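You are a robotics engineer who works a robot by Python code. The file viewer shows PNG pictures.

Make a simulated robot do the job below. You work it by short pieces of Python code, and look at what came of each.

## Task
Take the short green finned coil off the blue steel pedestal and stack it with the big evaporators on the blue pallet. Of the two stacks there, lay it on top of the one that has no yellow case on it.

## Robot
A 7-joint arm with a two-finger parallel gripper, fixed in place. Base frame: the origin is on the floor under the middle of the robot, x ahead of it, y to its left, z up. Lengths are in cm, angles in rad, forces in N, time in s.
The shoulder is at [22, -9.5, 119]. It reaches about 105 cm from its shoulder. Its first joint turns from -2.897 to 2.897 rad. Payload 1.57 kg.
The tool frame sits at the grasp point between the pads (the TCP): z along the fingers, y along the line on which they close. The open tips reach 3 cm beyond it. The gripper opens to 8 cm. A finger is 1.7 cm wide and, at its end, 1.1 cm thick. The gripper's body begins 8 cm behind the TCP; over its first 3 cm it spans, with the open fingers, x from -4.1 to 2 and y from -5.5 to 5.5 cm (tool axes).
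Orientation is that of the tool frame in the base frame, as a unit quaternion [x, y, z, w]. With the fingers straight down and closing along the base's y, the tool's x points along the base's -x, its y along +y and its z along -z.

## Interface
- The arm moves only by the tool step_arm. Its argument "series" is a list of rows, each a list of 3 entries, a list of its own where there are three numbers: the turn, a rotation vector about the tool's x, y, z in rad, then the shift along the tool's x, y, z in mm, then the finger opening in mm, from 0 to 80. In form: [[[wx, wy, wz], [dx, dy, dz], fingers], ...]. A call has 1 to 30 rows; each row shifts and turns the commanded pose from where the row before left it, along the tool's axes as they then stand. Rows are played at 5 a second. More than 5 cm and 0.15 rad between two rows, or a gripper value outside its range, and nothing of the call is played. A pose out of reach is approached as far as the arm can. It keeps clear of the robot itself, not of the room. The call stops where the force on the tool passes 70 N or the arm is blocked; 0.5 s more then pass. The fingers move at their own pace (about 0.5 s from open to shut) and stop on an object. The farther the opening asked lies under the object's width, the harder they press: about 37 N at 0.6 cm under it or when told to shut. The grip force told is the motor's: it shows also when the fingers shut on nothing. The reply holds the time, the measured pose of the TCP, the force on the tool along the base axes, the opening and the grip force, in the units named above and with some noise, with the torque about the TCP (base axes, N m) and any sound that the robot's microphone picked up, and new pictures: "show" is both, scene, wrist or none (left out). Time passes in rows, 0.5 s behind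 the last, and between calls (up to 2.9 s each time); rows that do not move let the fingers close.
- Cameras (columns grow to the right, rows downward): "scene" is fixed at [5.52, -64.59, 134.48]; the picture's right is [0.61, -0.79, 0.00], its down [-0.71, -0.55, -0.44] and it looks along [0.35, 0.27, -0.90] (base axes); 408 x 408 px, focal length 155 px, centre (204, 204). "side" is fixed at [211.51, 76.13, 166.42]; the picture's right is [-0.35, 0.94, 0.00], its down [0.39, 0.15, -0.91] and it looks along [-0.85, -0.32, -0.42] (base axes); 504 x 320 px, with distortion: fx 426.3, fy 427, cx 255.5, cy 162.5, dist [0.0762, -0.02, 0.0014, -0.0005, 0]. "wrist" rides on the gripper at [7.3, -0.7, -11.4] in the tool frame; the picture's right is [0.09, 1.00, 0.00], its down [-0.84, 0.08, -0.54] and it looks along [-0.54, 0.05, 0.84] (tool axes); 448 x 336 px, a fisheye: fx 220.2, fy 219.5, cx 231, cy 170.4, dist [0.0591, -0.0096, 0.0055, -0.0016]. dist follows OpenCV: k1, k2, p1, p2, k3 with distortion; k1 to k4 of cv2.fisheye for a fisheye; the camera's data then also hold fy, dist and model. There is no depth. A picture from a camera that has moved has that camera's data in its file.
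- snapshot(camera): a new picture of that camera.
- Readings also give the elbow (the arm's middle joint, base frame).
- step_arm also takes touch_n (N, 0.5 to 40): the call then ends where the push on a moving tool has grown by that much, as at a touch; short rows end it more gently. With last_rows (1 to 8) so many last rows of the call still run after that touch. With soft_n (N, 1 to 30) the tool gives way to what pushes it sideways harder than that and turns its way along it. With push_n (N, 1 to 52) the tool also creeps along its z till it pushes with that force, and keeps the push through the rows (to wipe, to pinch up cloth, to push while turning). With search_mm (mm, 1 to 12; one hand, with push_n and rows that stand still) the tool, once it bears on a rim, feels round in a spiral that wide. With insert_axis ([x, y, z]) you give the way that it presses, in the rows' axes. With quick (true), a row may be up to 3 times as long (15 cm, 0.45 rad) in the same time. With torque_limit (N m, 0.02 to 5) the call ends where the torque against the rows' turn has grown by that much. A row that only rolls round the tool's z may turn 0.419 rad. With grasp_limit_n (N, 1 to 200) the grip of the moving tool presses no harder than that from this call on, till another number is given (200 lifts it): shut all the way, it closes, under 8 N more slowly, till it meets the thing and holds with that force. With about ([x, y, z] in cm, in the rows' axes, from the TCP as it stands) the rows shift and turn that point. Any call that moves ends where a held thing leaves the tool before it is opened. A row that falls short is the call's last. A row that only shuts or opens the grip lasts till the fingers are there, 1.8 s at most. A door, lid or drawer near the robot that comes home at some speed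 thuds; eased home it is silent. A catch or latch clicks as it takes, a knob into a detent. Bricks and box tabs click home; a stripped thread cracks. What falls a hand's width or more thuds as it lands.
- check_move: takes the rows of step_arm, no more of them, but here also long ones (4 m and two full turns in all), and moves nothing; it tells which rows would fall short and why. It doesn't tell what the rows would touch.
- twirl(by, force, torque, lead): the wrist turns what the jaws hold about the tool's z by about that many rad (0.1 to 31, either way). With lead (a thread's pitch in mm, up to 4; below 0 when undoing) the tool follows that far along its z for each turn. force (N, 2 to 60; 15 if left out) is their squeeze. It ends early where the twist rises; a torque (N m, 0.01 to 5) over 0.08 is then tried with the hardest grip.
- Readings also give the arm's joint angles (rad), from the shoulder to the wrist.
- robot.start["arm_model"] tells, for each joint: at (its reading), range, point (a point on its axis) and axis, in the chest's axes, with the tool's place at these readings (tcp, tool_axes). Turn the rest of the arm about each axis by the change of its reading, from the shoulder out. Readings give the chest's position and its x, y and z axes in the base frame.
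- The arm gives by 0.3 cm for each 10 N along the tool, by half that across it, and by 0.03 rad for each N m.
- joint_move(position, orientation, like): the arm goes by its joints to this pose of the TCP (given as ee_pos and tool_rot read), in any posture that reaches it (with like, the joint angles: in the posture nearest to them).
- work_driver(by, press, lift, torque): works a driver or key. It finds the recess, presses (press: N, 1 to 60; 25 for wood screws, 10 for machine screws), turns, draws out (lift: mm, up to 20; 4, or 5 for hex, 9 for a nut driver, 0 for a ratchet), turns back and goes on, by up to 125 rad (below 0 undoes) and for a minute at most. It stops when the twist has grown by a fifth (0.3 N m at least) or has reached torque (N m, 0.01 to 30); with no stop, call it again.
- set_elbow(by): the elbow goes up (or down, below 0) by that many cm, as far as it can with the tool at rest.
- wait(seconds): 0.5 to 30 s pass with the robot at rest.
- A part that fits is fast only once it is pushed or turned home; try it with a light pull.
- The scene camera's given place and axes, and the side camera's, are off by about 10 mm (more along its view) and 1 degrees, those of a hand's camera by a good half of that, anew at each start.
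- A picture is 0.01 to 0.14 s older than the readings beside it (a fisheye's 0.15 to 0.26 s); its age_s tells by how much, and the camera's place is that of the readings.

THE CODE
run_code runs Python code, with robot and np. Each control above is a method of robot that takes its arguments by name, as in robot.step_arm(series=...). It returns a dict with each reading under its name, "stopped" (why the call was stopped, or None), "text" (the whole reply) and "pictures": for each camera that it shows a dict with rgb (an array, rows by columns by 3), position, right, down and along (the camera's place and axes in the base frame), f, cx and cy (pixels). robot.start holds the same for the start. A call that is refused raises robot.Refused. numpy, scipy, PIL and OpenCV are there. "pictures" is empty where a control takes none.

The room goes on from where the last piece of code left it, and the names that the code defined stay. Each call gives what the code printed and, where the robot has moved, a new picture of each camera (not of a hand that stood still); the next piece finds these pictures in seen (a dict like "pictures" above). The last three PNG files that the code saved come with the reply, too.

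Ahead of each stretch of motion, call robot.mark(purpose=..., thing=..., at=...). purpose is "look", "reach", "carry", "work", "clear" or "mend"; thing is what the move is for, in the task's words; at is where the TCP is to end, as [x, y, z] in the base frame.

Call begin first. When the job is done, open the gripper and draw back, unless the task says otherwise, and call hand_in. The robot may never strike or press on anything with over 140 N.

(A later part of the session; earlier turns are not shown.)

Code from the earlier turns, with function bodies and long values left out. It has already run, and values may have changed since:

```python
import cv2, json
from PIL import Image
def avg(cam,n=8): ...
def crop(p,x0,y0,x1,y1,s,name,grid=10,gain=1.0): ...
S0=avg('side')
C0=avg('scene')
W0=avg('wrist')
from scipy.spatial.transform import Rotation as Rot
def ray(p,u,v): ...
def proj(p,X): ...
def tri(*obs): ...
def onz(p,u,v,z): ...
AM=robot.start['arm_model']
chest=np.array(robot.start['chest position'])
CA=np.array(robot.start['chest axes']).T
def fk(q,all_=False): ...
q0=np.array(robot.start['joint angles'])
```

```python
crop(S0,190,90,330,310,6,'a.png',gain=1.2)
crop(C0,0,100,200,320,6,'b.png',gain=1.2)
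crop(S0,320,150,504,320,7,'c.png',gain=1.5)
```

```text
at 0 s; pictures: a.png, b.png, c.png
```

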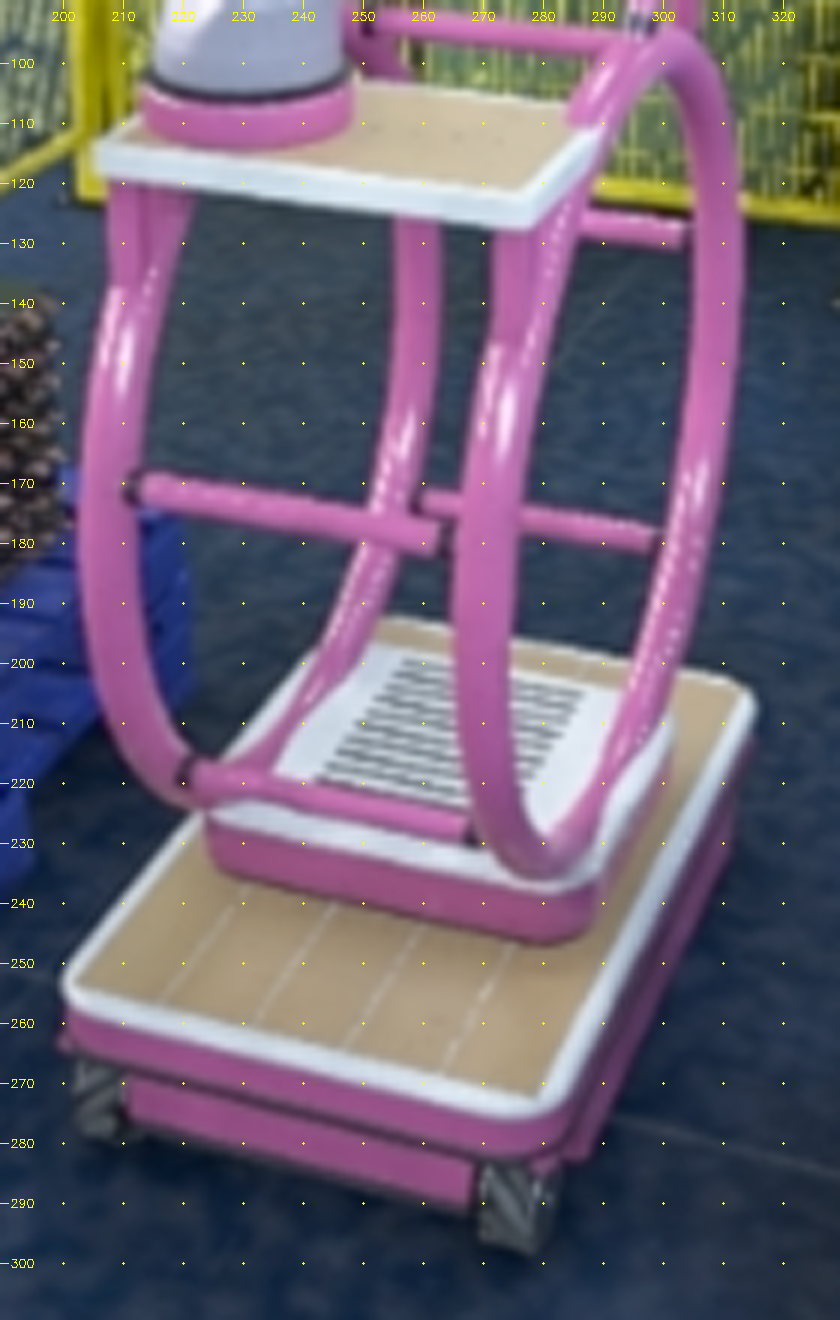

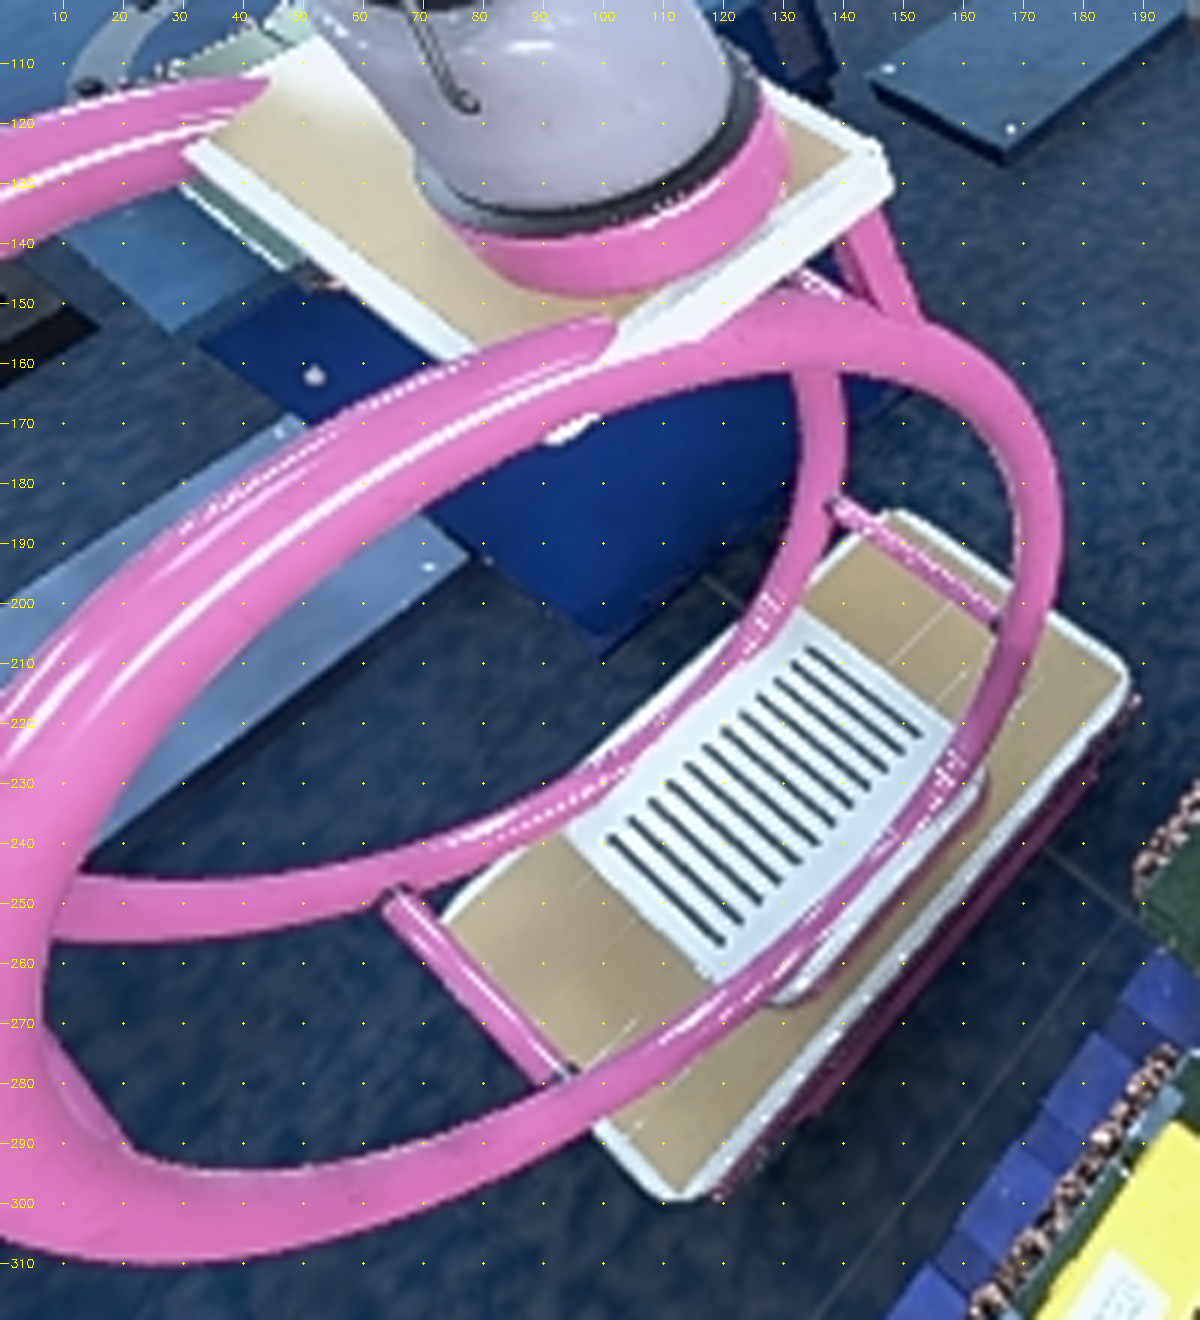

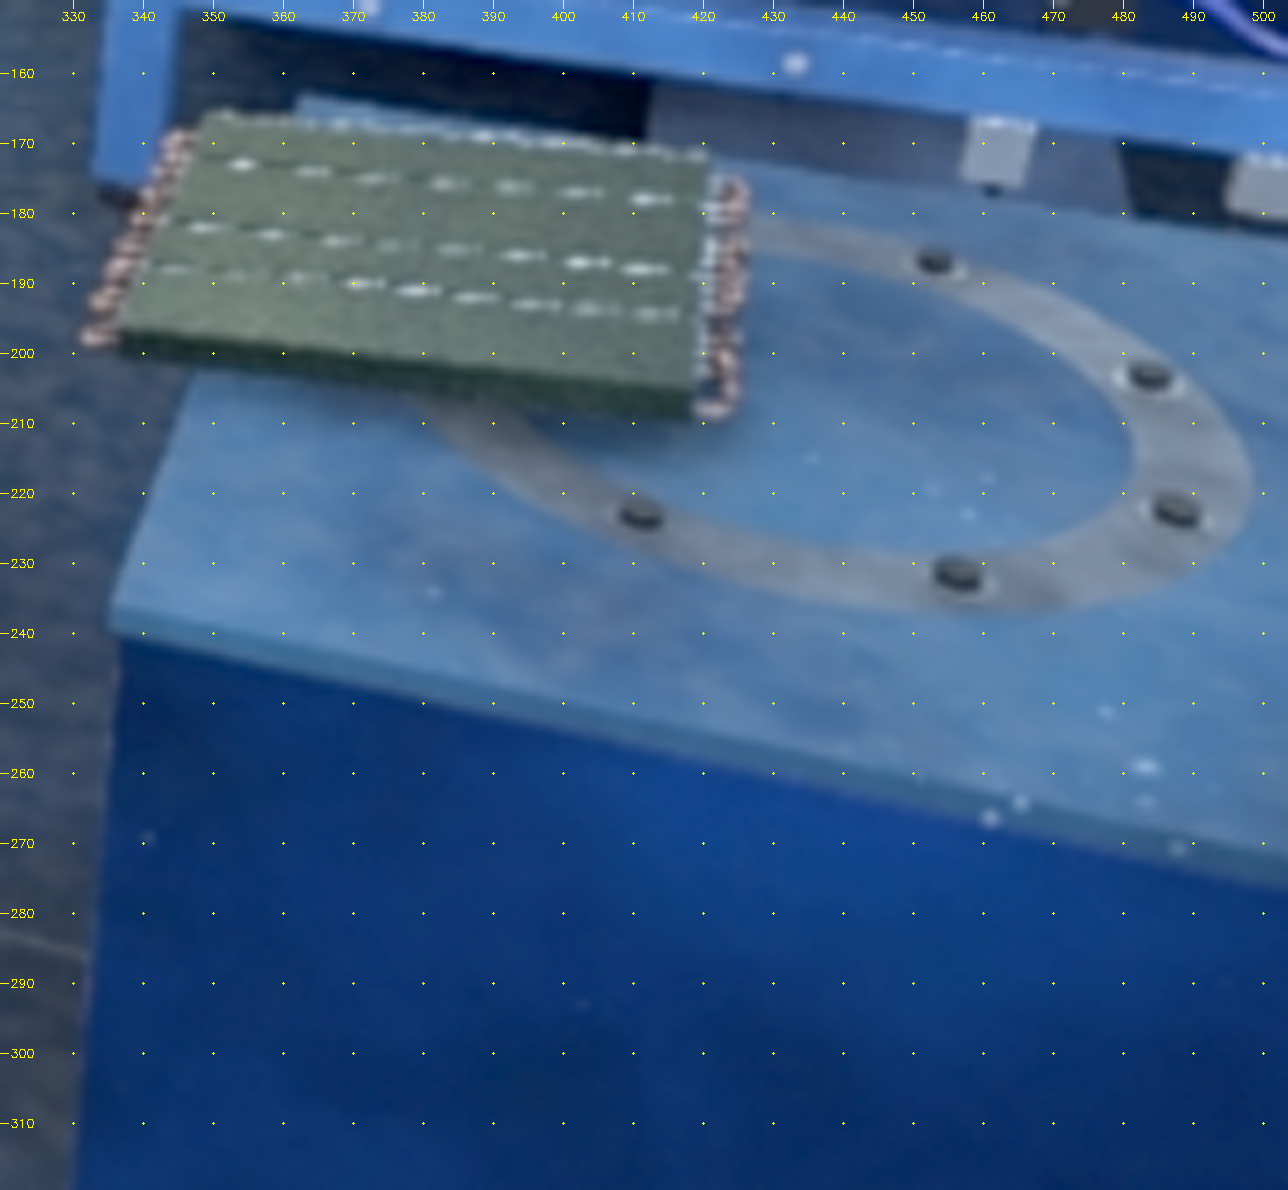

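```python
from scipy.optimize import least_squares
def adj(p,d):
    q=dict(p);R=Rot.from_rotvec(d[3:]).as_matrix()
    q['position']=np.array(p['position'])+d[:3]
    for k in('right','down','along'): q[k]=R@np.array(p[k])
    return q
obs={
'fl_r':dict(S=(220.5,218),C=(166,203),W=(323,26)),
'fl_l':dict(S=(268,228),C=(138.5,184)),
'rl_r':dict(S=(258.5,173),C=(94,278.5)),
'rl_l':dict(S=(298.5,180),C=(64.5,249)),
'fm_r':dict(S=(211.5,170.5),W=(377,67)),
'g1':dict(S=(257,199.5),C=(120,257)),
'g2':dict(S=(286.5,205),C=(101,239)),
'f1':dict(S=(146,122),C=(226,143.5),W=(166,131)),
'f2':dict(S=(162,123),C=(205,133),W=(295,141.5)),
's1':dict(S=(138,194),C=(232,194.5),W=(186.5,93.5)),
's2':dict(S=(47,175.5),C=(339.5,261),W=(11,96.5)),
's3':dict(S=(168,158),C=(198,274.5)),
's4':dict(S=(88,145),C=(334,389)),
'p1':dict(S=(335,235.5),C=(126,97)),
'p2':dict(S=(362,163),C=(28.5,155)),
'c1':dict(S=(349,165.5),C=(47,144)),
'pl':dict(S=(205.5,114),C=(146,124)),
}
names=list(obs);cams=dict(S=S0,C=C0,W=W0)
X0=np.array([tri(*[(cams[c],*uv) for c,uv in obs[n].items()])[0] for n in names])
def res(x):
    cs={c:adj(cams[c],x[6*i:6*i+6]) for i,c in enumerate('SCW')}
    X=dict(zip(names,x[18:].reshape(-1,3)));r=[]
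    for n in names:
        for c,uv in obs[n].items():
            s=0.7 if not(c=='W' and n[0:2] in('f1','f2')) else 4
            r+=list((proj(cs[c],X[n])[0]-uv)/s)
    for i,s in enumerate((1,1,.55)):
        r+=list(x[6*i:6*i+3]/(1.0*s))+list(x[6*i+3:6*i+6]/(0.012*s))
    r+=list((X['f1']-[45.09,-44.6,97])/.3)+list((X['f2']-[45.09,-35.5,97])/.3)
    for a,b in(('fl_r','fl_l'),('rl_r','rl_l'),('g1','g2')):
        r+=[(X[a][0]-X[b][0])/.4,(X[a][1]+X[b][1])/.5,(X[a][2]-X[b][2])/.4]
    r+=[(X['p1'][2]-X['p2'][2])/.2,(X['s1'][2]-X['s2'][2])/.2,(X['s3'][2]-X['s4'][2])/.2]
    return np.array(r)
sol=least_squares(res,np.r_[np.zeros(18),X0.ravel()],loss='soft_l1')
print(sol.cost,sol.x[:18].reshape(3,6))
for n,X in zip(names,sol.x[18:].reshape(-1,3)): print(n,X.round(1))
dS,dC,dW=sol.x[:18].reshape(3,6)
S1=adj(S0,dS);C1=adj(C0,dC)
def ony(p,u,v,y):
    o,d=ray(p,u,v); return (o+d*(y-o[1])/d[1]).round(1)
print('hoop',[ony(C1,u,v,-17.5).tolist() for u,v in [(172,190),(168,170),(150,157),(120,156),(80,172),(40,205),(10,250),(20,300),(60,297),(100,280),(160,228)]])
for z in (70,71,72):
    print(z,[onz(S1,u,v,z).tolist() for u,v in [(349,165.5),(421,171.5),(419,205),(335.5,196.5)]])
print([onz(S1,u,v,68).tolist() for u,v in [(411,223),(456,231.5),(487.5,222),(484,203),(453,187),(335,235.5),(504,272),(504,183)]])
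```

```text
10.571346553936962 [[-0.281  0.103 -0.379 -0.001 -0.002  0.005]
 [ 0.036 -0.176  1.303  0.014 -0.011 -0.013]
 [ 1.01   0.132 -0.399 -0.005 -0.002 -0.003]]
fl_r [ 29.4 -13.5  39.8]
fl_l [29.4 13.7 39.7]
rl_r [-29.7 -13.9  40.1]
rl_l [-30.   13.9  40.2]
fm_r [ 38.2 -13.8  72.8]
g1 [-15.8 -10.1  27.9]
g2 [-15.9  10.1  28. ]
f1 [ 45.1 -44.7  96.9]
f2 [ 45.  -35.6  97.1]
s1 [ 51.4 -50.3  59.1]
s2 [  50.8 -109.6   59. ]
s3 [  6.5 -60.1  58.9]
s4 [   6.3 -119.9   58.9]
p1 [69.  54.9 70.2]
p2 [-2.5 54.9 70.2]
c1 [ 8.4 49.8 72.9]
pl [ 33.1 -18.4 100.2]
hoop [[34.9, -17.5, 53.8], [36.6, -17.5, 71.3], [30.0, -17.5, 86.2], [19.6, -17.5, 95.4], [7.0, -17.5, 99.3], [-6.1, -17.5, 98.2], [-19.7, -17.5, 92.7], [-36.1, -17.5, 74.2], [-36.4, -17.5, 57.5], [-27.8, -17.5, 40.7], [14.8, -17.5, 28.0]]
70 [[1.9, 49.0, 70.0], [-3.8, 84.2, 70.0], [32.1, 84.4, 70.0], [37.7, 49.0, 70.0]]
71 [[4.1, 49.3, 71.0], [-1.6, 84.2, 71.0], [34.0, 84.4, 71.0], [39.6, 49.2, 71.0]]
72 [[6.3, 49.6, 72.0], [0.6, 84.1, 72.0], [35.9, 84.3, 72.0], [41.4, 49.5, 72.0]]
[[45.2, 82.0, 68.0], [45.2, 98.9, 68.0], [32.8, 111.1, 68.0], [16.0, 111.2, 68.0], [4.4, 99.1, 68.0], [65.8, 54.5, 68.0], [66.1, 113.0, 68.0], [-9.0, 121.8, 68.0]]
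at 0 s; pictures: none, as the robot has not moved
```

```python
from scipy.spatial.transform import Slerp
from scipy.interpolate import CubicSpline, PchipInterpolator
def Rtool(yaw,pitch,roll):
    # yaw: heading of the fingers (deg from +x); pitch: down positive; roll 0: tool x 'up' side, +90/-90: jaws close vertically
    y,p=np.radians([yaw,pitch])
    z=np.array([np.cos(y)*np.cos(p),np.sin(y)*np.cos(p),-np.sin(p)])
    x=np.array([np.cos(y)*np.sin(p),np.sin(y)*np.sin(p),np.cos(p)])
    R=np.stack([x,np.cross(z,x),z],1)
    return R@Rot.from_rotvec([0,0,np.radians(roll)]).as_matrix()
lo,hi=np.array(AM['range']).T
def ik(q,P_,R_,it=30):
    q=q.copy()
    for _ in range(it):
        p,R,pts,axs=fk(q,True)
        e=np.r_[(P_-p)/30,Rot.from_matrix(R_@R.T).as_rotvec()]
        J=np.r_[np.cross(axs,p-pts).T/30,axs.T]
        dq=J.T@np.linalg.solve(J@J.T+1e-4*np.eye(6),e)
        N=np.eye(7)-np.linalg.pinv(J)@J
        g=np.zeros(7);g[2]=-q[2]
        q=np.clip(q+dq+0.05*N@g,lo,hi)
    return q,np.linalg.norm(e)
print(Rtool(90,0,90),Rtool(0,90,180))
for r0,r1 in((180,90),(-180,-90)):
    K=np.array([[45.1,-40,100,0,90,r0],[62,0,100,30,80,(2*r0+r1)/3],[45,38,95,70,55,r1],[26,43,82,90,25,r1],[24,43,71,90,0,r1],[24,51.5,71,90,-4.7,r1],[24,51.5,85,90,0,r1],[70,35,90,45,5,r1],[85,-9,90,0,5,r1],[68,-50,85,-45,8,r1],[33,-64,75,-90,10,r1],[33,-64,66,-90,10,r1],[33,-56,66,-90,30,r1]])
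    q=q0.copy()
    for a,b in zip(K[:-1],K[1:]):
        for s in np.linspace(0,1,12)[1:]:
            k=a+(b-a)*s;q,e=ik(q,k[:3],Rtool(*k[3:]),10)
        print(b,q,round(e,3),fk(q,True)[2][3])
    print()
```

```text
[[ 1.  0.  0.]
 [-0. -0.  1.]
 [ 0. -1.  0.]] [[-1. -0.  0.]
 [-0.  1.  0.]
 [-0. -0. -1.]]
[ 62.   0. 100.  30.  80. 150.] [-0.109  0.41   0.107  2.401  0.024  0.193 -0.962] 0.0 [ 42.854  -6.801 157.228]
[45. 38. 95. 70. 55. 90.] [-1.098  0.66  -0.012  2.322 -0.055 -0.526 -1.372] 0.0 [ 35.643  17.015 150.833]
[26. 43. 82. 90. 25. 90.] [-1.327  1.254  0.107  2.263  0.412 -1.792 -1.182] 0.0 [ 31.846  31.87  128.684]
[24. 43. 71. 90.  0. 90.] [-1.247  1.76   0.182  1.828  0.607 -2.499 -0.915] 0.0 [ 34.646  30.458 106.91 ]
[24.  51.5 71.  90.  -4.7 90. ] [-1.445  1.74   0.067  1.6    0.714 -2.331 -0.804] 0.0 [ 27.014  32.32  107.658]
[24.  51.5 85.  90.   0.  90. ] [-1.509  1.375  0.009  1.997  0.754 -2.261 -0.779] 0.0 [ 24.641  33.806 123.451]
[70. 35. 90. 45.  5. 90.] [-0.897  1.22  -0.179  2.014  0.645 -1.901 -0.789] 0.0 [ 48.888  22.978 130.167]
[85. -9. 90.  0.  5. 90.] [-0.148  1.215 -0.138  2.078  0.738 -1.98  -0.778] 0.0 [ 63.748  -3.874 130.359]
[ 68. -50.  85. -45.   8.  90.] [ 0.55   1.309 -0.132  2.047  0.828 -1.975 -0.758] 0.0 [ 58.392 -32.446 126.354]
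[ 33. -64.  75. -90.  10.  90.] [ 1.138  1.539 -0.087  1.958  1.114 -2.081 -0.643] 0.0 [ 39.951 -49.206 116.317]
[ 33. -64.  66. -90.  10.  90.] [ 1.213  1.737 -0.023  1.719  1.057 -2.075 -0.737] 0.0 [ 36.668 -49.069 107.806]
[ 33. -56.  66. -90.  30.  90.] [ 1.194  1.607  0.008  2.012  0.896 -1.812 -0.839] 0.0 [ 37.931 -49.752 113.339]

[  62.    0.  100.   30.   80. -150.] [-0.231  0.409 -0.03   2.401  0.331  0.207 -0.22 ] 0.0 [ 42.449  -4.849 157.257]
[ 45.  38.  95.  70.  55. -90.] [-0.672  0.725  0.479  2.322  0.48  -0.554  1.085] 0.0 [ 45.506  11.558 149.112]
[ 26.  43.  82.  90.  25. -90.] [-1.228  1.268  0.194  2.263  0.375 -1.769  1.845] 0.0 [ 35.587  30.923 128.145]
[ 24.  43.  71.  90.   0. -90.] [-1.212  1.766  0.206  1.828  0.544 -2.468  2.165] 0.0 [ 35.926  29.953 106.66 ]
[ 24.   51.5  71.   90.   -4.7 -90. ] [-1.42   1.742  0.089  1.6    0.678 -2.323  2.305] 0.0 [ 27.961  32.179 107.601]
[ 24.   51.5  85.   90.    0.  -90. ] [-1.497  1.375  0.021  1.997  0.742 -2.259  2.348] 0.0 [ 25.123  33.773 123.461]
[ 70.  35.  90.  45.   5. -90.] [-0.893  1.219 -0.175  2.014  0.643 -1.901  2.349] 0.0 [ 48.977  22.891 130.204]
[ 85.  -9.  90.   0.   5. -90.] [-0.147  1.215 -0.137  2.078  0.738 -1.98   2.363] 0.0 [ 63.747  -3.902 130.379]
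[ 68. -50.  85. -45.   8. -90.] [ 0.55   1.308 -0.132  2.047  0.828 -1.975  2.384] 0.0 [ 58.385 -32.451 126.372]
[ 33. -64.  75. -90.  10. -90.] [ 1.138  1.539 -0.087  1.958  1.114 -2.081  2.499] 0.0 [ 39.946 -49.209 116.334]
[ 33. -64.  66. -90.  10. -90.] [ 1.213  1.736 -0.023  1.72   1.057 -2.075  2.405] 0.0 [ 36.666 -49.075 107.822]
[ 33. -56.  66. -90.  30. -90.] [ 1.194  1.607  0.008  2.013  0.896 -1.812  2.302] 0.0 [ 37.927 -49.756 113.355]
at 0 s; pictures: none, as the robot has not moved
```

```python
W1=adj(W0,dW)
print('cabinet',onz(C1,138,114,0),onz(W1,428,194,0), tri((C1,138,114),(W1,428,194)))
print('fence post',onz(C1,340,265,0),onz(W1,62,122,0),onz(C1,365,188,0),onz(C1,385,127,0))
print('press leg',onz(S1,336,179,0),onz(S1,333,140,0))
state=dict(r=robot.start)
def pose():
    r=state['r'];return np.array(r['ee_pos'],float),Rot.from_quat(r['tool_rot']).as_matrix()
cmd=dict(p=pose()[0],R=pose()[1])
def rows_from(poses,p=None,R=None):
    p=cmd['p'] if p is None else p;R=cmd['R'] if R is None else R;rows=[]
    for P_,R_,g in poses:
        rows.append([Rot.from_matrix(R.T@R_).as_rotvec().tolist(),(R.T@(P_-p)*10).tolist(),float(g)]);p,R=P_,R_
    return rows
def path(K,g,vmax=4.0,wmax=0.12,ease=(2,2)):
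    K=np.array(K,float)
    d=[0]
    for a,b in zip(K[:-1],K[1:]):
        d.append(d[-1]+max(np.linalg.norm(b[:3]-a[:3])/vmax,Rot.from_matrix(Rtool(*a[3:]).T@Rtool(*b[3:])).magnitude()/wmax))
    sp=CubicSpline(d,K,bc_type='natural')
    s=np.linspace(0,d[-1],400);k=sp(s);Rs=[Rtool(*x[3:]) for x in k]
    c=np.r_[0,np.cumsum([max(np.linalg.norm(k[i+1,:3]-k[i,:3])/vmax,Rot.from_matrix(Rs[i].T@Rs[i+1]).magnitude()/wmax) for i in range(399)])]
    n=1
    while True:
        w=np.minimum(1,np.minimum((np.arange(n)+1)/(ease[0]+1),(n-np.arange(n))/(ease[1]+1)))
        if w.sum()>=c[-1]:break
        n+=1
    kk=sp(np.interp(np.cumsum(w)/w.sum()*c[-1],c,s))
    gs=np.linspace(g[0],g[1],n+1)[1:] if np.ndim(g) else [g]*n
    return [(x[:3],Rtool(*x[3:]),gi) for x,gi in zip(kk,gs)]
def run(poses,**kw):
    r=robot.step_arm(series=rows_from(poses),**kw);state['r']=r
    if r['stopped']: cmd['p'],cmd['R']=pose()
    else: cmd['p'],cmd['R']=poses[-1][0],poses[-1][1]
    print(r['text']);return r
K1=[[45.09,-40.05,99.98,0,90,180],[59,-2,100,30,78,150],[42,38,94,72,50,103]]
p1=path(K1,80,vmax=4.5);print(len(p1))
q=q0.copy()
for P_,R_,g in p1:
    q,e=ik(q,P_,R_,10);print(P_,q,round(e,3))
print(robot.check_move(series=rows_from(p1))['text'])
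def wcam(P_,R_):
    p0,R0=np.array(robot.start['ee_pos']),Rot.from_quat(robot.start['tool_rot']).as_matrix()
    w=dict(W0);w['position']=P_+R_@R0.T@(W0['position']-p0)
    for k in('right','down','along'): w[k]=R_@R0.T@W0[k]
    return w
coil=np.array([[7,49.6,72.4],[42,49.6,72.4],[42,84,75],[7,84,75]])
print(proj(wcam(*p1[-1][:2]),coil))
```

```text
cabinet [119.2 136.7   0. ] [118.9 135.5   0. ] (array([121. , 139.9,  -2.5]), [0.28, 0.28])
fence post [  82.5 -145.2    0. ] [  83.8 -143.3    0. ] [ 175.3 -145.     0. ] [ 293.5 -145.     0. ]
press leg [-119.3   23.4    0. ] [-208.2    2.7    0. ]
25
[ 45.72  -38.72  100.008] [ 0.833  0.402 -0.067  2.396 -0.008  0.396 -1.115] 0.0
[ 46.978 -36.06  100.064] [ 0.796  0.383 -0.032  2.433 -0.007  0.364 -1.101] 0.0
[ 48.846 -32.061 100.143] [ 0.727  0.361  0.012  2.479  0.002  0.321 -1.083] 0.0
[ 50.673 -28.042 100.213] [ 0.646  0.345  0.052  2.513  0.015  0.283 -1.065] 0.0
[ 52.434 -23.994 100.269] [ 0.555  0.335  0.087  2.535  0.029  0.249 -1.046] 0.0
[ 54.101 -19.907 100.304] [ 0.455  0.331  0.116  2.546  0.044  0.218 -1.029] 0.0
[ 55.637 -15.768 100.311] [ 0.351  0.333  0.139  2.548  0.055  0.188 -1.014] 0.0
[ 56.968 -11.66  100.28 ] [ 0.247  0.34   0.158  2.541  0.064  0.16  -1.003] 0.0
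[ 58.023  -7.679 100.206] [ 0.148  0.35   0.172  2.53   0.068  0.131 -0.999] 0.0
[ 58.762  -3.841 100.082] [ 0.057  0.364  0.184  2.517  0.07   0.099 -0.999] 0.0
[59.15  -0.163 99.902] [-0.026  0.379  0.196  2.505  0.068  0.062 -1.003] 0.0
[59.184  3.353 99.665] [-0.104  0.395  0.206  2.496  0.062  0.019 -1.007] 0.0
[58.893  6.721 99.377] [-0.179  0.413  0.212  2.49   0.052 -0.03  -1.009] 0.0
[58.306  9.956 99.042] [-0.257  0.431  0.213  2.486  0.039 -0.084 -1.009] 0.0
[57.452 13.072 98.664] [-0.338  0.449  0.205  2.484  0.026 -0.144 -1.008] 0.0
[56.357 16.083 98.248] [-0.425  0.469  0.191  2.483  0.015 -0.208 -1.008] 0.0
[55.048 19.003 97.797] [-0.515  0.491  0.17   2.481  0.009 -0.276 -1.012] 0.0
[53.551 21.844 97.315] [-0.608  0.515  0.147  2.479  0.01  -0.346 -1.021] 0.0
[51.891 24.621 96.807] [-0.7    0.54   0.123  2.475  0.018 -0.418 -1.035] 0.0
[50.092 27.346 96.277] [-0.79   0.569  0.1    2.467  0.031 -0.49  -1.056] 0.0
[48.178 30.033 95.727] [-0.876  0.6    0.081  2.455  0.048 -0.561 -1.082] 0.0
[46.175 32.695 95.161] [-0.956  0.633  0.066  2.439  0.067 -0.629 -1.113] 0.0
[44.108 35.346 94.585] [-1.032  0.667  0.053  2.417  0.084 -0.692 -1.147] 0.0
[42.705 37.114 94.195] [-1.081  0.691  0.044  2.399  0.093 -0.731 -1.169] 0.0
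[42. 38. 94.] [-1.107  0.703  0.037  2.389  0.095 -0.75  -1.178] 0.0
every row is in reach
[[311.686 257.631]
 [267.103 106.651]
 [161.341 137.855]
 [210.915 236.168]]
at 0 s; pictures: scene, wrist, side
```

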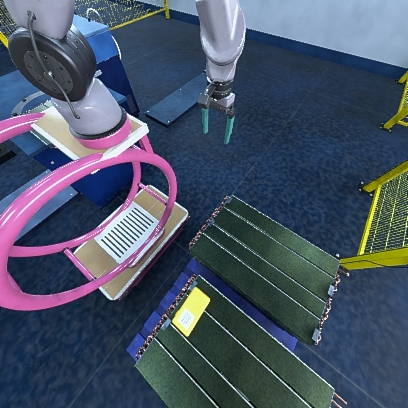

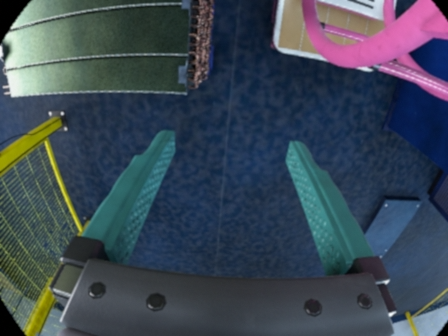

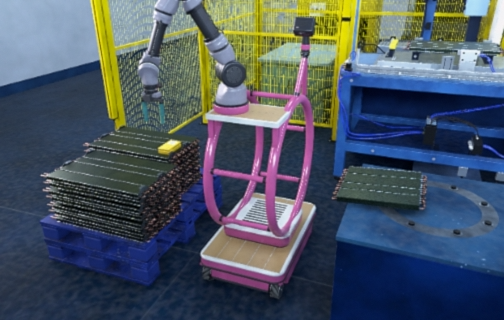

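```python
K1=[[45.09,-40.05,99.98,0,90,180],[61,-2,99,30,78,150],[40,39,92,74,48,101]]
p1=path(K1,80,vmax=4.5);print(len(p1))
print(robot.check_move(series=rows_from(p1))['text'])
robot.mark(purpose='reach',thing='short green finned coil',at=[24,51.5,71])
r=run(p1)
Wa=avg('wrist',5);Sa=avg('side',5);Ca=avg('scene',3);ra=r
crop(Wa,0,0,448,336,3,'a.png',grid=20,gain=1.2)
crop(Sa,250,60,450,250,6,'b.png',gain=1.2)
```

```text
26
every row is in reach
clock: 6.5
ee_pos: [39.51, 38.94, 91.97]
tool_rot: [0.907, -0.22, 0.017, -0.359]
force: [0.2, -0.6, -0.6]
moment: [0.01, 0.0, 0.02]
grip_width: 8.0
grasp_force: 0.0
joint angles: [-1.086, 0.775, 0.122, 2.391, 0.209, -0.871, -1.279]
elbow: [37.2, 19.96, 147.26]
joints allow a turn about the tool's z of: [5.934, -3.665]
chest position: [22.06, -0.03, 118.84]
chest axes: [[1.0, 0.0, -0.0008], [0.0, 1.0, -0.0004], [0.0008, 0.0004, 1.0]]
at 6 s; pictures: scene, wrist, side, a.png, b.png
```

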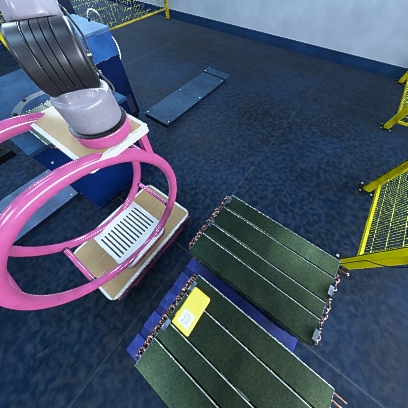

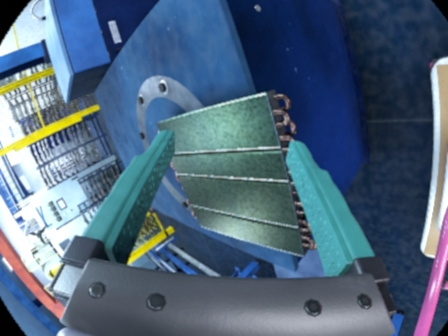

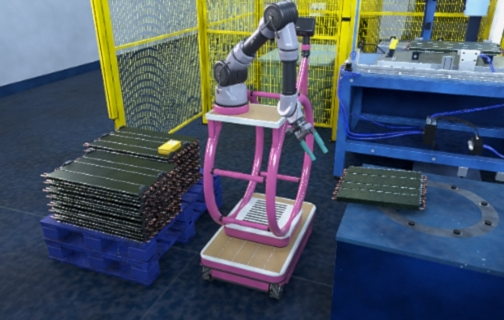

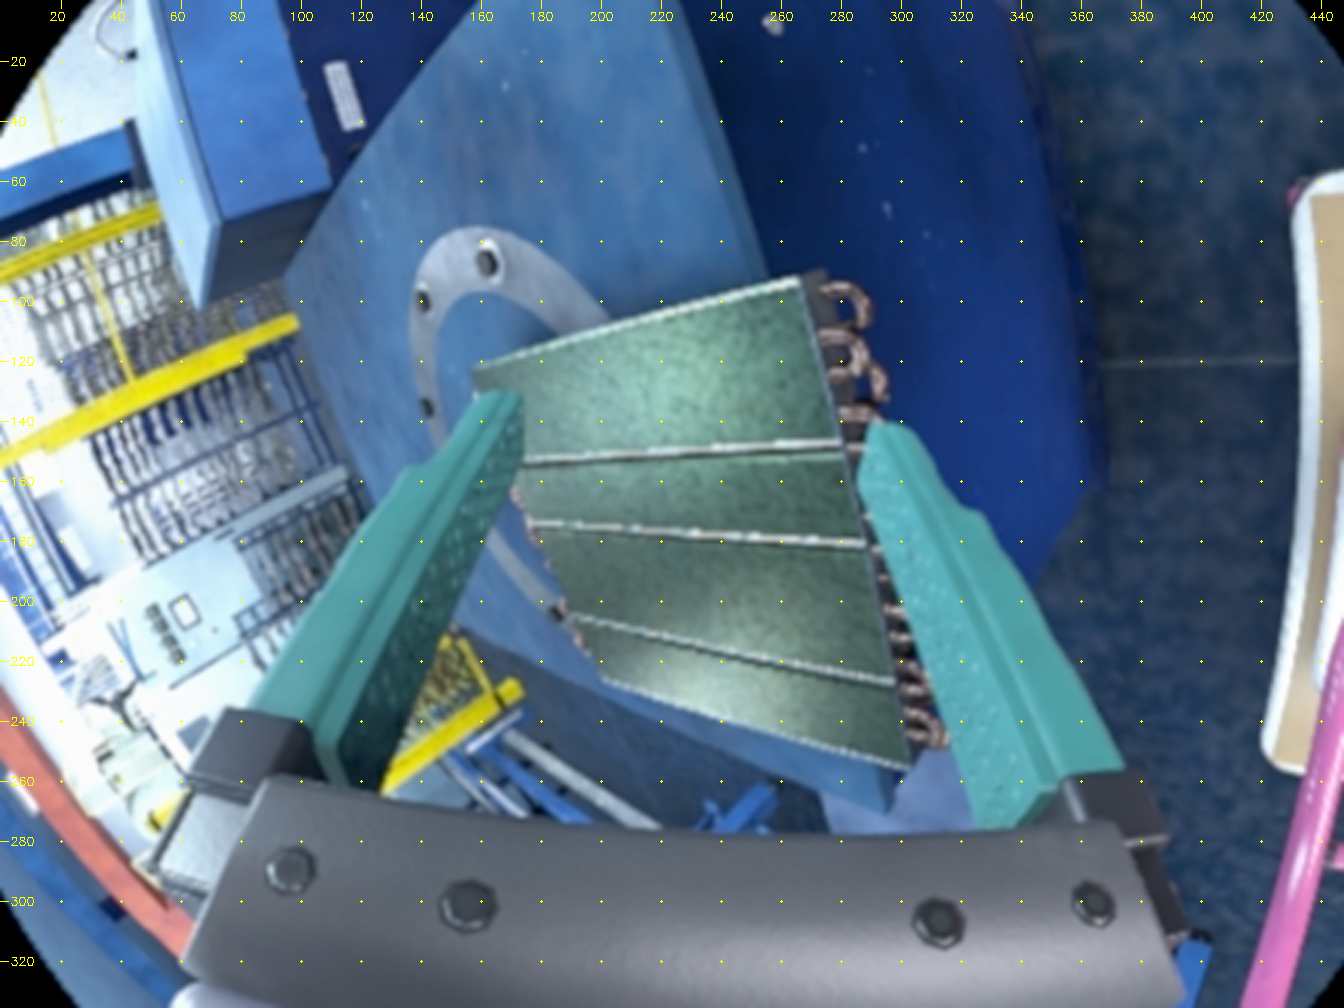

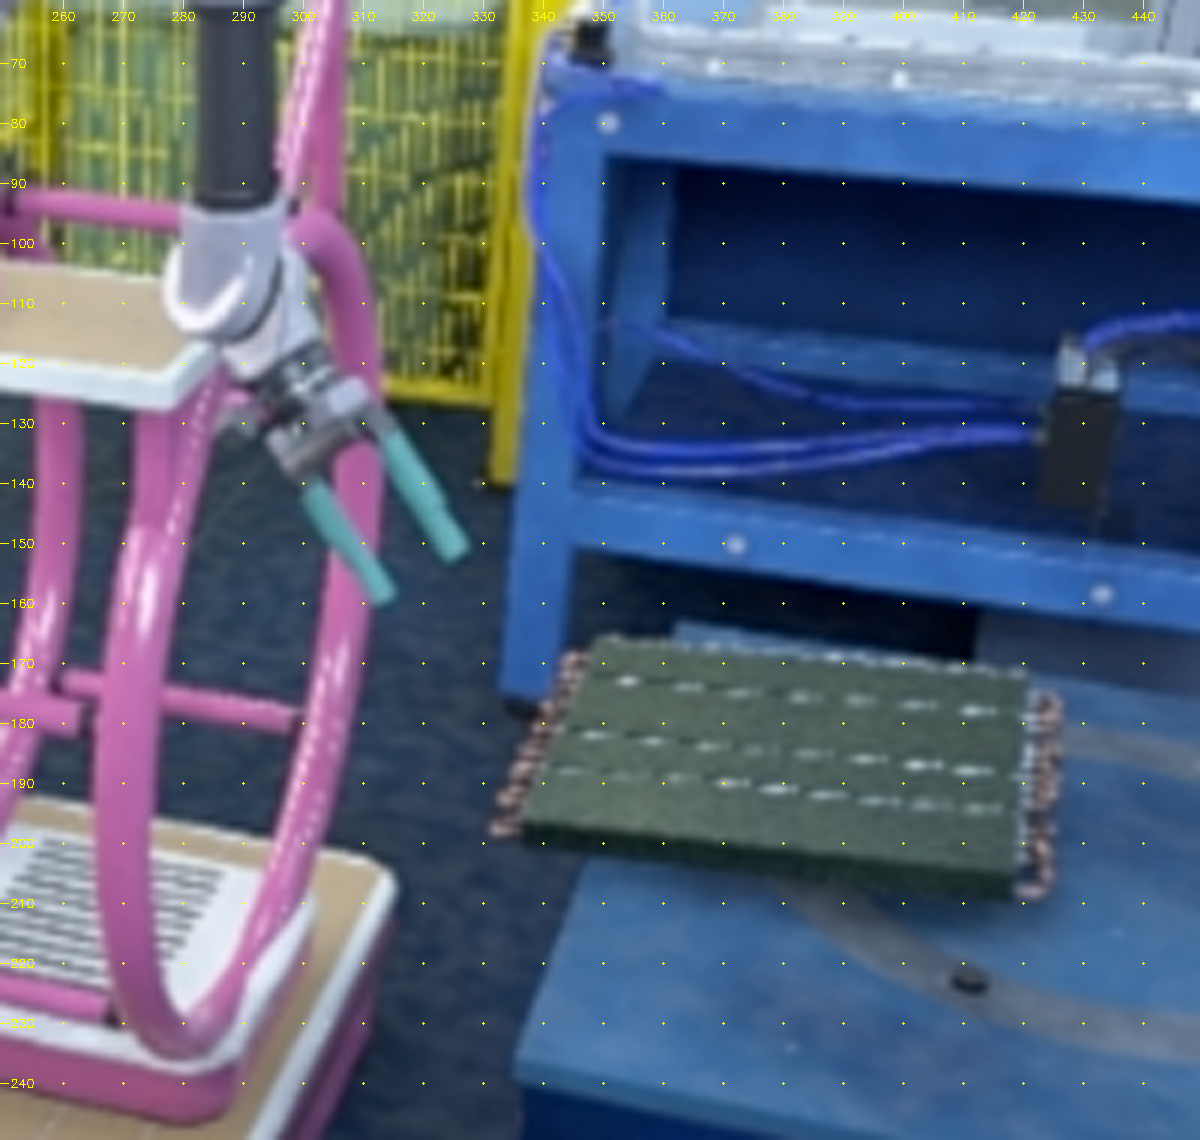

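```python
p00,R00=np.array(robot.start['ee_pos']),Rot.from_quat(robot.start['tool_rot']).as_matrix()
def cax(p): return np.stack([p['right'],p['down'],p['along']],1)
Wst=robot.start['pictures']['wrist']
tc=R00.T@(Wst['position']-p00);Rc=R00.T@cax(Wst)
def toolof(w):
    R=cax(w)@Rc.T;return w['position']-R@tc,R
def adjw(w,d):
    R=toolof(w)[1];return adj(w,np.r_[R@d[:3],R@d[3:]])
print(toolof(Wa),pose(),cmd)
obs['c1']['Wa']=(302.5,255); obs['c2']=dict(S=(335.5,196.5),Wa=(266.5,92)); obs['c3']=dict(S=(419,205),Wa=(157.5,122)); obs['c4']=dict(S=(421,171.5),Wa=(200,225.5))
obs['p2']['Wa']=(294,270)
obs['b1']=dict(S=(411,222.5),Wa=(161,87)); obs['b2']=dict(S=(456,231),Wa=(140,99.5)); obs['b3']=dict(S=(487.5,221.7),Wa=(141.5,135.5)); obs['b5']=dict(S=(453,186.5),Wa=(184.5,204),C=(24,99.5))
obs['f3']=dict(S=(325.7,151.7),Wa=(168,131)); obs['f4']=dict(S=(313.7,159.3),Wa=(295,141.5))
obs['f1']['W']=(168,131)
cams['Wa']=Wa
tips={'f1':('W',-1),'f2':('W',1),'f3':('Wa',-1),'f4':('Wa',1)}
def solve():
    global CS,XS,dS,dC,dW
    names=list(obs)
    X0=np.array([tri(*[(cams[c],*uv) for c,uv in obs[n].items()])[0] for n in names])
    def mk(x): return {c:(adj(p,x[:6]) if c=='S' else adj(p,x[6:12]) if c=='C' else adjw(p,x[12:18])) for c,p in cams.items()}
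    def res(x):
        cs=mk(x);X=dict(zip(names,x[18:].reshape(-1,3)));r=[]
        for n in names:
            for c,uv in obs[n].items():
                s=0.7 if not(c[0]=='W' and n in tips) else 3
                r+=list((proj(cs[c],X[n])[0]-uv)/s)
        for i,s in enumerate((1,1,.55)):
            r+=list(x[6*i:6*i+3]/(0.8*s))+list(x[6*i+3:6*i+6]/(0.012*s))
        for n,(c,sg) in tips.items():
            p,R=toolof(cams[c]);r+=list((X[n]-(p+R@[0,4.55*sg,3]))/.2)
        for a,b in(('fl_r','fl_l'),('rl_r','rl_l'),('g1','g2')):
            r+=[(X[a][0]-X[b][0])/.4,(X[a][1]+X[b][1])/.5,(X[a][2]-X[b][2])/.4]
        for a,b in(('p1','p2'),('s1','s2'),('s3','s4'),('b1','b2'),('b1','b3'),('b1','b5')): r+=[(X[a][2]-X[b][2])/.15]
        return np.array(r)
    sol=least_squares(res,np.r_[np.zeros(18),X0.ravel()],loss='soft_l1')
    print(sol.cost,sol.x[:18].reshape(3,6))
    CS=mk(sol.x);XS=dict(zip(names,sol.x[18:].reshape(-1,3)));dS,dC,dW=sol.x[:18].reshape(3,6)
    for n in names: print(n,XS[n].round(1))
solve()
zp=XS['p2'][2]
print('ped edge',onz(CS['Wa'],222,0,zp),onz(CS['Wa'],248,95,zp))
crop(Wa,230,70,330,170,10,'a.png',gain=1.4)
crop(Wa,250,180,350,280,10,'b.png',gain=1.4)
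```

```text
(array([39.653, 39.013, 91.802]), array([[ 0.903, -0.387,  0.186],
       [-0.41 , -0.647,  0.644],
       [-0.128, -0.658, -0.742]])) (array([39.51, 38.94, 91.97]), array([[ 0.903, -0.387,  0.189],
       [-0.411, -0.646,  0.644],
       [-0.127, -0.659, -0.742]])) {'p': array([40., 39., 92.]), 'R': array([[ 0.905, -0.384,  0.184],
       [-0.407, -0.649,  0.643],
       [-0.128, -0.657, -0.743]])}
46.73835046234814 [[-0.071  0.449 -0.484 -0.003 -0.003  0.005]
 [ 0.007 -0.253  1.397  0.012 -0.01  -0.01 ]
 [-0.986  0.134  0.191  0.005  0.001  0.003]]
fl_r [ 29.1 -13.4  39.5]
fl_l [29.1 13.6 39.4]
rl_r [-30.2 -14.   39.7]
rl_l [-30.6  13.9  39.7]
fm_r [ 38.1 -13.6  72.7]
g1 [-16.3 -10.1  27.5]
g2 [-16.4  10.1  27.5]
f1 [ 45.  -44.6  96.9]
f2 [ 45.  -35.5  97. ]
s1 [ 51.3 -50.3  59. ]
s2 [  50.7 -109.7   59.1]
s3 [  6.4 -60.2  58.9]
s4 [   6.3 -120.1   58.9]
p1 [68.8 55.1 69.8]
p2 [-2.8 55.5 69.8]
c1 [ 7.9 50.  72.5]
pl [ 33.  -18.3 100.1]
c2 [41.3 50.  72. ]
c3 [41.4 84.2 74.5]
c4 [ 7.9 84.1 75. ]
b1 [49.7 82.2 70.7]
b2 [49.9 98.5 70.7]
b3 [ 38.1 110.3  70.7]
b5 [10.5 98.4 70.7]
f3 [42.  43.9 92.6]
f4 [38.5 38.  86.6]
ped edge [58.7 54.6 69.8] [41.4 55.7 69.8]
at 6 s; pictures: a.png, b.png
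```

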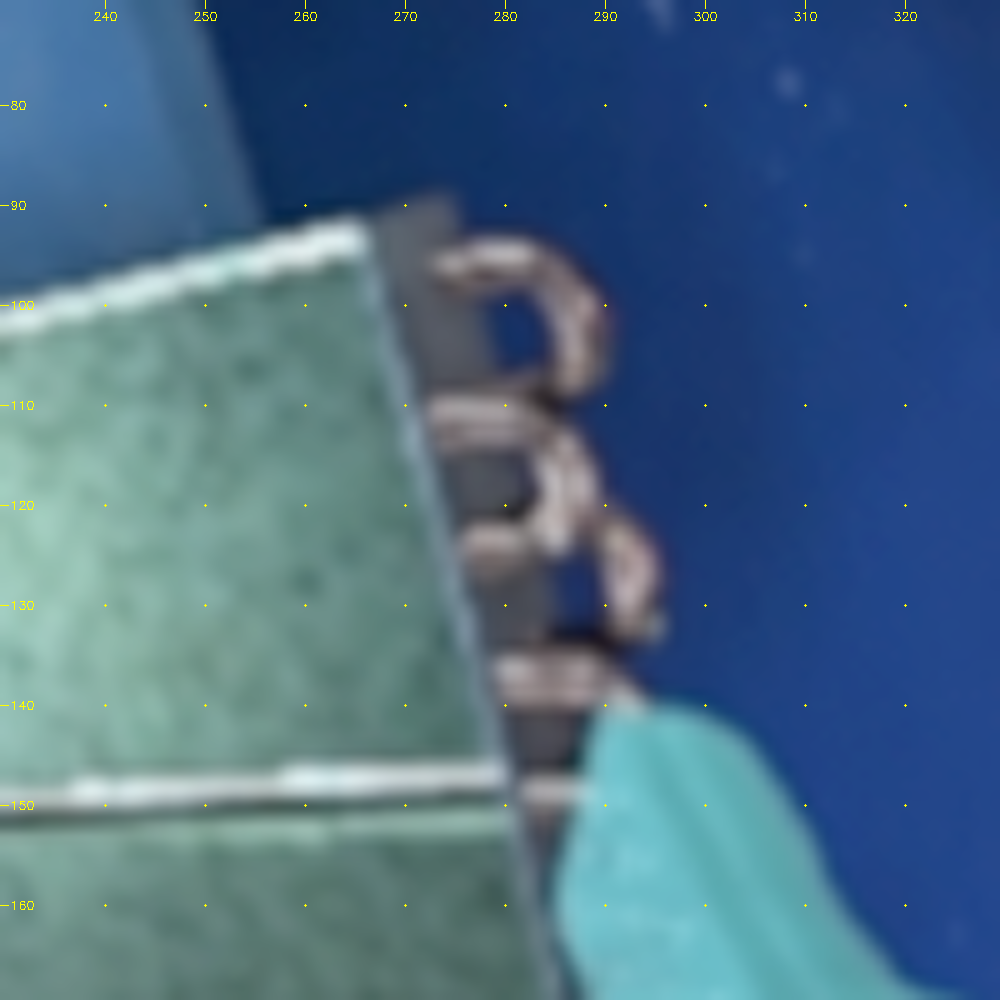

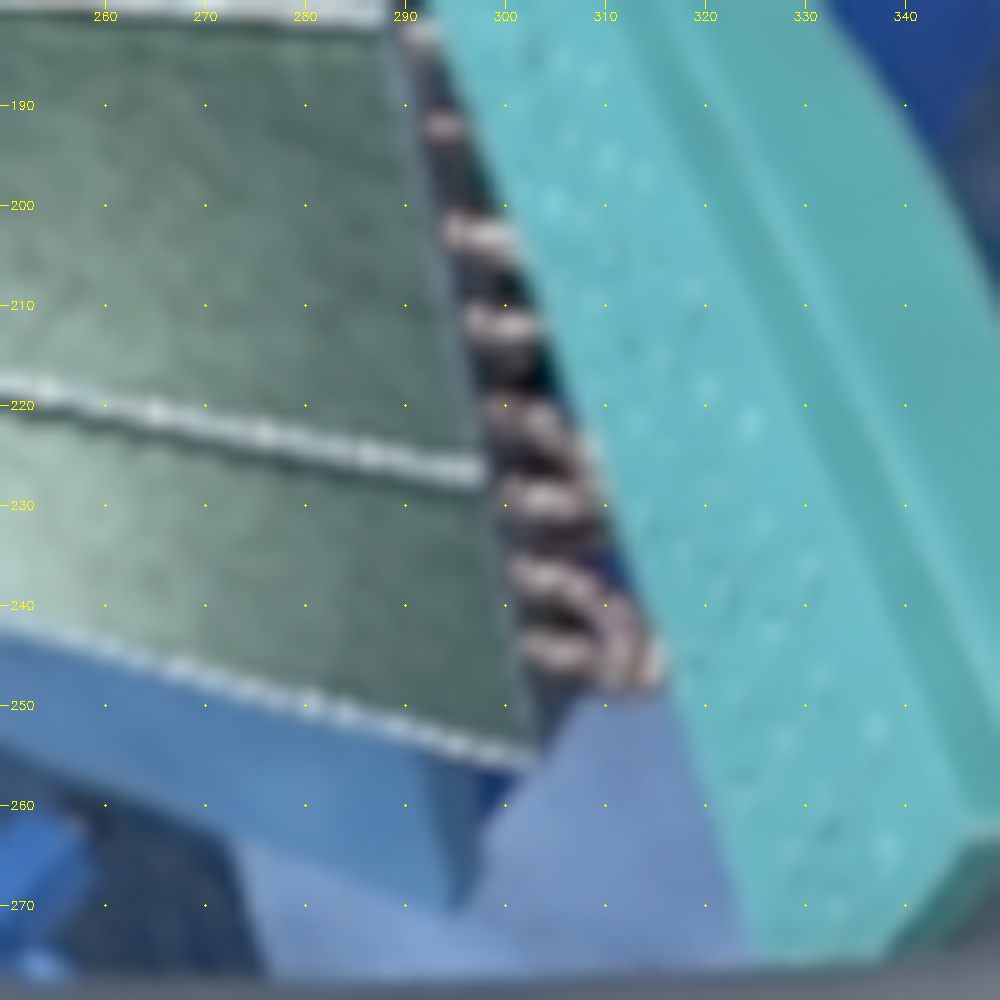

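```python
th=np.linspace(0,2*np.pi,200)
hoop=np.concatenate([np.stack([39*np.cos(th),np.full(200,s*16.),66+39*np.sin(th)],1) for s in(1,-1)]+[np.array([[30,s*16,z] for z in np.linspace(88,98,8)]) for s in (1,-1)])
def clear(q):
    p,R,pts,ax=fk(q,True);ch=[pts[2],pts[3],pts[4],pts[5],p]
    A=np.concatenate([np.linspace(a,b,15) for a,b in zip(ch[:-1],ch[1:])])
    dh=np.linalg.norm(A[:,None]-hoop[None],axis=2).min()-2.3
    dp=np.linalg.norm(A-np.clip(A,[9,-18.5,97.5],[33,18.5,100]),axis=1).min()
    return round(dh,1),round(dp,1)
def sim(poses):
    q=np.array(state['r']['joint angles'])
    for P_,R_,g in poses:
        q,e=ik(q,P_,R_,4);print(P_.round(1),q.round(2),round(e,3),clear(q),'lowtip',(P_+R_@[0,g/20,3]).round(1))
    print(robot.check_move(series=rows_from(poses))['text'])
K2=[K1[-1],[30.5,43.5,83,85,26,93],[25.6,43.6,75,89.3,9,90.4],[24.7,44.5,71,90,1,90]]
p2=path(K2,80,vmax=3.5,wmax=0.11);sim(p2)
for n in ('f1','f2','f3','f4','c1','c2','c3','c4','p2'):
    print(n,{c:(proj(CS[c],XS[n])[0]-uv).round(1) for c,uv in obs[n].items()})
```

```text
[39.3 39.4 91.4] [-1.09  0.8   0.12  2.38  0.2  -0.92 -1.27] 0.0 (np.float64(11.7), np.float64(10.0)) lowtip [38.4 38.9 86.6]
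[38.  40.3 90.3] [-1.12  0.86  0.12  2.38  0.23 -1.04 -1.26] 0.0 (np.float64(9.9), np.float64(8.4)) lowtip [37.2 39.9 85.4]
[35.9 41.5 88.5] [-1.15  0.94  0.12  2.36  0.27 -1.21 -1.25] 0.0 (np.float64(7.7), np.float64(6.5)) lowtip [35.4 41.4 83.5]
[33.9 42.5 86.6] [-1.18  1.04  0.13  2.33  0.31 -1.39 -1.23] 0.0 (np.float64(6.1), np.float64(5.7)) lowtip [33.5 42.8 81.6]
[31.8 43.3 84.5] [-1.2   1.14  0.14  2.29  0.35 -1.58 -1.22] 0.0 (np.float64(5.5), np.float64(5.6)) lowtip [31.6 43.9 79.6]
[29.8 43.5 82.2] [-1.21  1.26  0.16  2.24  0.39 -1.77 -1.2 ] 0.0 (np.float64(4.9), np.float64(6.2)) lowtip [29.7 44.7 77.3]
[27.9 43.5 79.6] [-1.2   1.38  0.18  2.18  0.43 -1.96 -1.18] 0.0 (np.float64(4.7), np.float64(7.1)) lowtip [27.9 45.1 74.9]
[26.4 43.5 76.9] [-1.19  1.51  0.21  2.09  0.44 -2.13 -1.16] 0.0 (np.float64(5.6), np.float64(8.5)) lowtip [26.4 45.5 72.3]
[25.3 43.8 74. ] [-1.17  1.64  0.22  1.96  0.44 -2.25 -1.13] 0.0 (np.float64(6.9), np.float64(10.1)) lowtip [25.3 46.3 69.7]
[24.9 44.2 72. ] [-1.17  1.72  0.23  1.86  0.42 -2.31 -1.11] 0.0 (np.float64(8.0), np.float64(11.0)) lowtip [24.9 47.  67.9]
[24.7 44.5 71. ] [-1.17  1.75  0.23  1.81  0.42 -2.34 -1.09] 0.0 (np.float64(8.5), np.float64(10.5)) lowtip [24.7 47.4 66.9]
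would fall short: row 5, 6, 7, 8, 9, 10, 11 (row 5: the arm would meet the robot's body; short by 2.0 cm and 0.07 rad; another posture of the arm reaches the last pose)
f1 {'S': array([-0.1, -0.3]), 'C': array([ 0.1, -0. ]), 'W': array([0.7, 0.5])}
f2 {'S': array([0.2, 0.7]), 'C': array([ 0.3, -0.3]), 'W': array([-0.1,  0.3])}
f3 {'S': array([-0.4,  0.8]), 'Wa': array([-0.2,  1.3])}
f4 {'S': array([-0.5,  0.8]), 'Wa': array([-0.8,  1.5])}
c1 {'S': array([0.1, 0. ]), 'C': array([0.2, 0. ]), 'Wa': array([-0. ,  0.1])}
c2 {'S': array([ 0.7, -0.4]), 'Wa': array([ 0.2, -0.1])}
c3 {'S': array([-0.2,  0.4]), 'Wa': array([-0.2,  0.2])}
c4 {'S': array([ 0. , -0.1]), 'Wa': array([ 0., -0.])}
p2 {'S': array([0.5, 0.6]), 'C': array([-0.1, -0.5]), 'Wa': array([0.4, 0.1])}
at 6 s; pictures: scene, wrist, side
```

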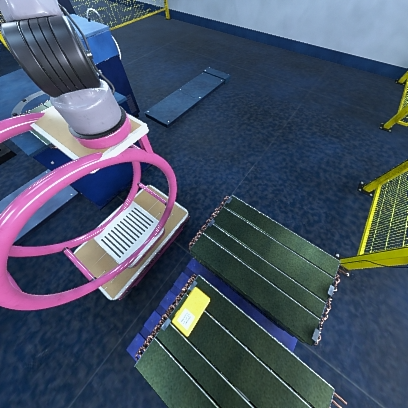

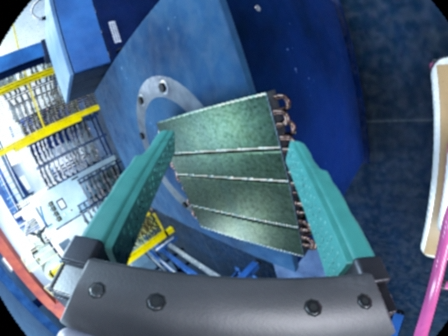

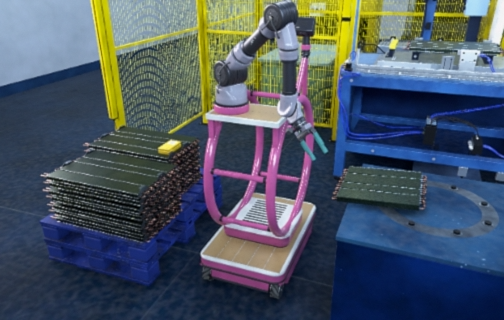

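```python
K2=[K1[-1],[30.5,44.8,82.5,84,45,94],[25.6,46.7,75,89.5,34,90.3],[24.8,49,71.9,90,15,90]]
p2=path(K2,80,vmax=3.5,wmax=0.11);sim(p2)
K3=[K2[-1],[24.7,50.5,71.1,90,3,90],[24.7,51.5,70.9,90,-4.2,90]]
p3=path(K3,80,vmax=1.5,wmax=0.08)
print(robot.check_move(series=rows_from(p2+p3))['text'])
```

```text
[39.2 39.5 91.3] [-1.1   0.79  0.11  2.37  0.19 -0.87 -1.28] 0.0 (np.float64(12.2), np.float64(10.6)) lowtip [38.3 38.8 86.5]
[37.7 40.6 90. ] [-1.14  0.83  0.11  2.35  0.2  -0.88 -1.3 ] 0.0 (np.float64(11.7), np.float64(10.2)) lowtip [36.8 39.9 85.1]
[35.4 42.1 87.9] [-1.2   0.89  0.1   2.31  0.22 -0.91 -1.32] 0.0 (np.float64(11.1), np.float64(10.0)) lowtip [34.7 41.3 83. ]
[33.1 43.5 85.6] [-1.25  0.96  0.1   2.26  0.23 -0.95 -1.33] 0.0 (np.float64(10.8), np.float64(10.1)) lowtip [32.6 42.7 80.7]
[31.  44.6 83.1] [-1.29  1.03  0.1   2.22  0.25 -1.03 -1.34] 0.0 (np.float64(10.7), np.float64(10.4)) lowtip [30.6 43.9 78.2]
[29.  45.4 80.4] [-1.33  1.12  0.1   2.18  0.27 -1.14 -1.34] 0.0 (np.float64(10.8), np.float64(10.6)) lowtip [28.7 44.9 75.4]
[27.1 46.  77.6] [-1.35  1.22  0.1   2.13  0.3  -1.28 -1.33] 0.0 (np.float64(10.5), np.float64(11.0)) lowtip [27.  45.9 72.6]
[25.5 46.7 74.9] [-1.36  1.33  0.11  2.06  0.33 -1.44 -1.31] 0.0 (np.float64(10.6), np.float64(11.6)) lowtip [25.5 47.  69.9]
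[24.8 47.5 73.2] [-1.35  1.42  0.13  2.    0.35 -1.61 -1.28] 0.0 (np.float64(10.9), np.float64(12.2)) lowtip [24.8 48.3 68.3]
[24.7 48.2 72.4] [-1.33  1.5   0.15  1.94  0.38 -1.75 -1.24] 0.0 (np.float64(11.2), np.float64(12.8)) lowtip [24.7 49.6 67.6]
[24.8 48.7 72.1] [-1.31  1.54  0.16  1.89  0.39 -1.84 -1.22] 0.0 (np.float64(11.4), np.float64(13.1)) lowtip [24.8 50.4 67.3]
[24.8 49.  71.9] [-1.3   1.56  0.17  1.87  0.4  -1.89 -1.2 ] 0.0 (np.float64(11.6), np.float64(13.3)) lowtip [24.8 50.9 67.3]
every row is in reach
every row is in reach
at 6 s; pictures: scene, wrist, side
```

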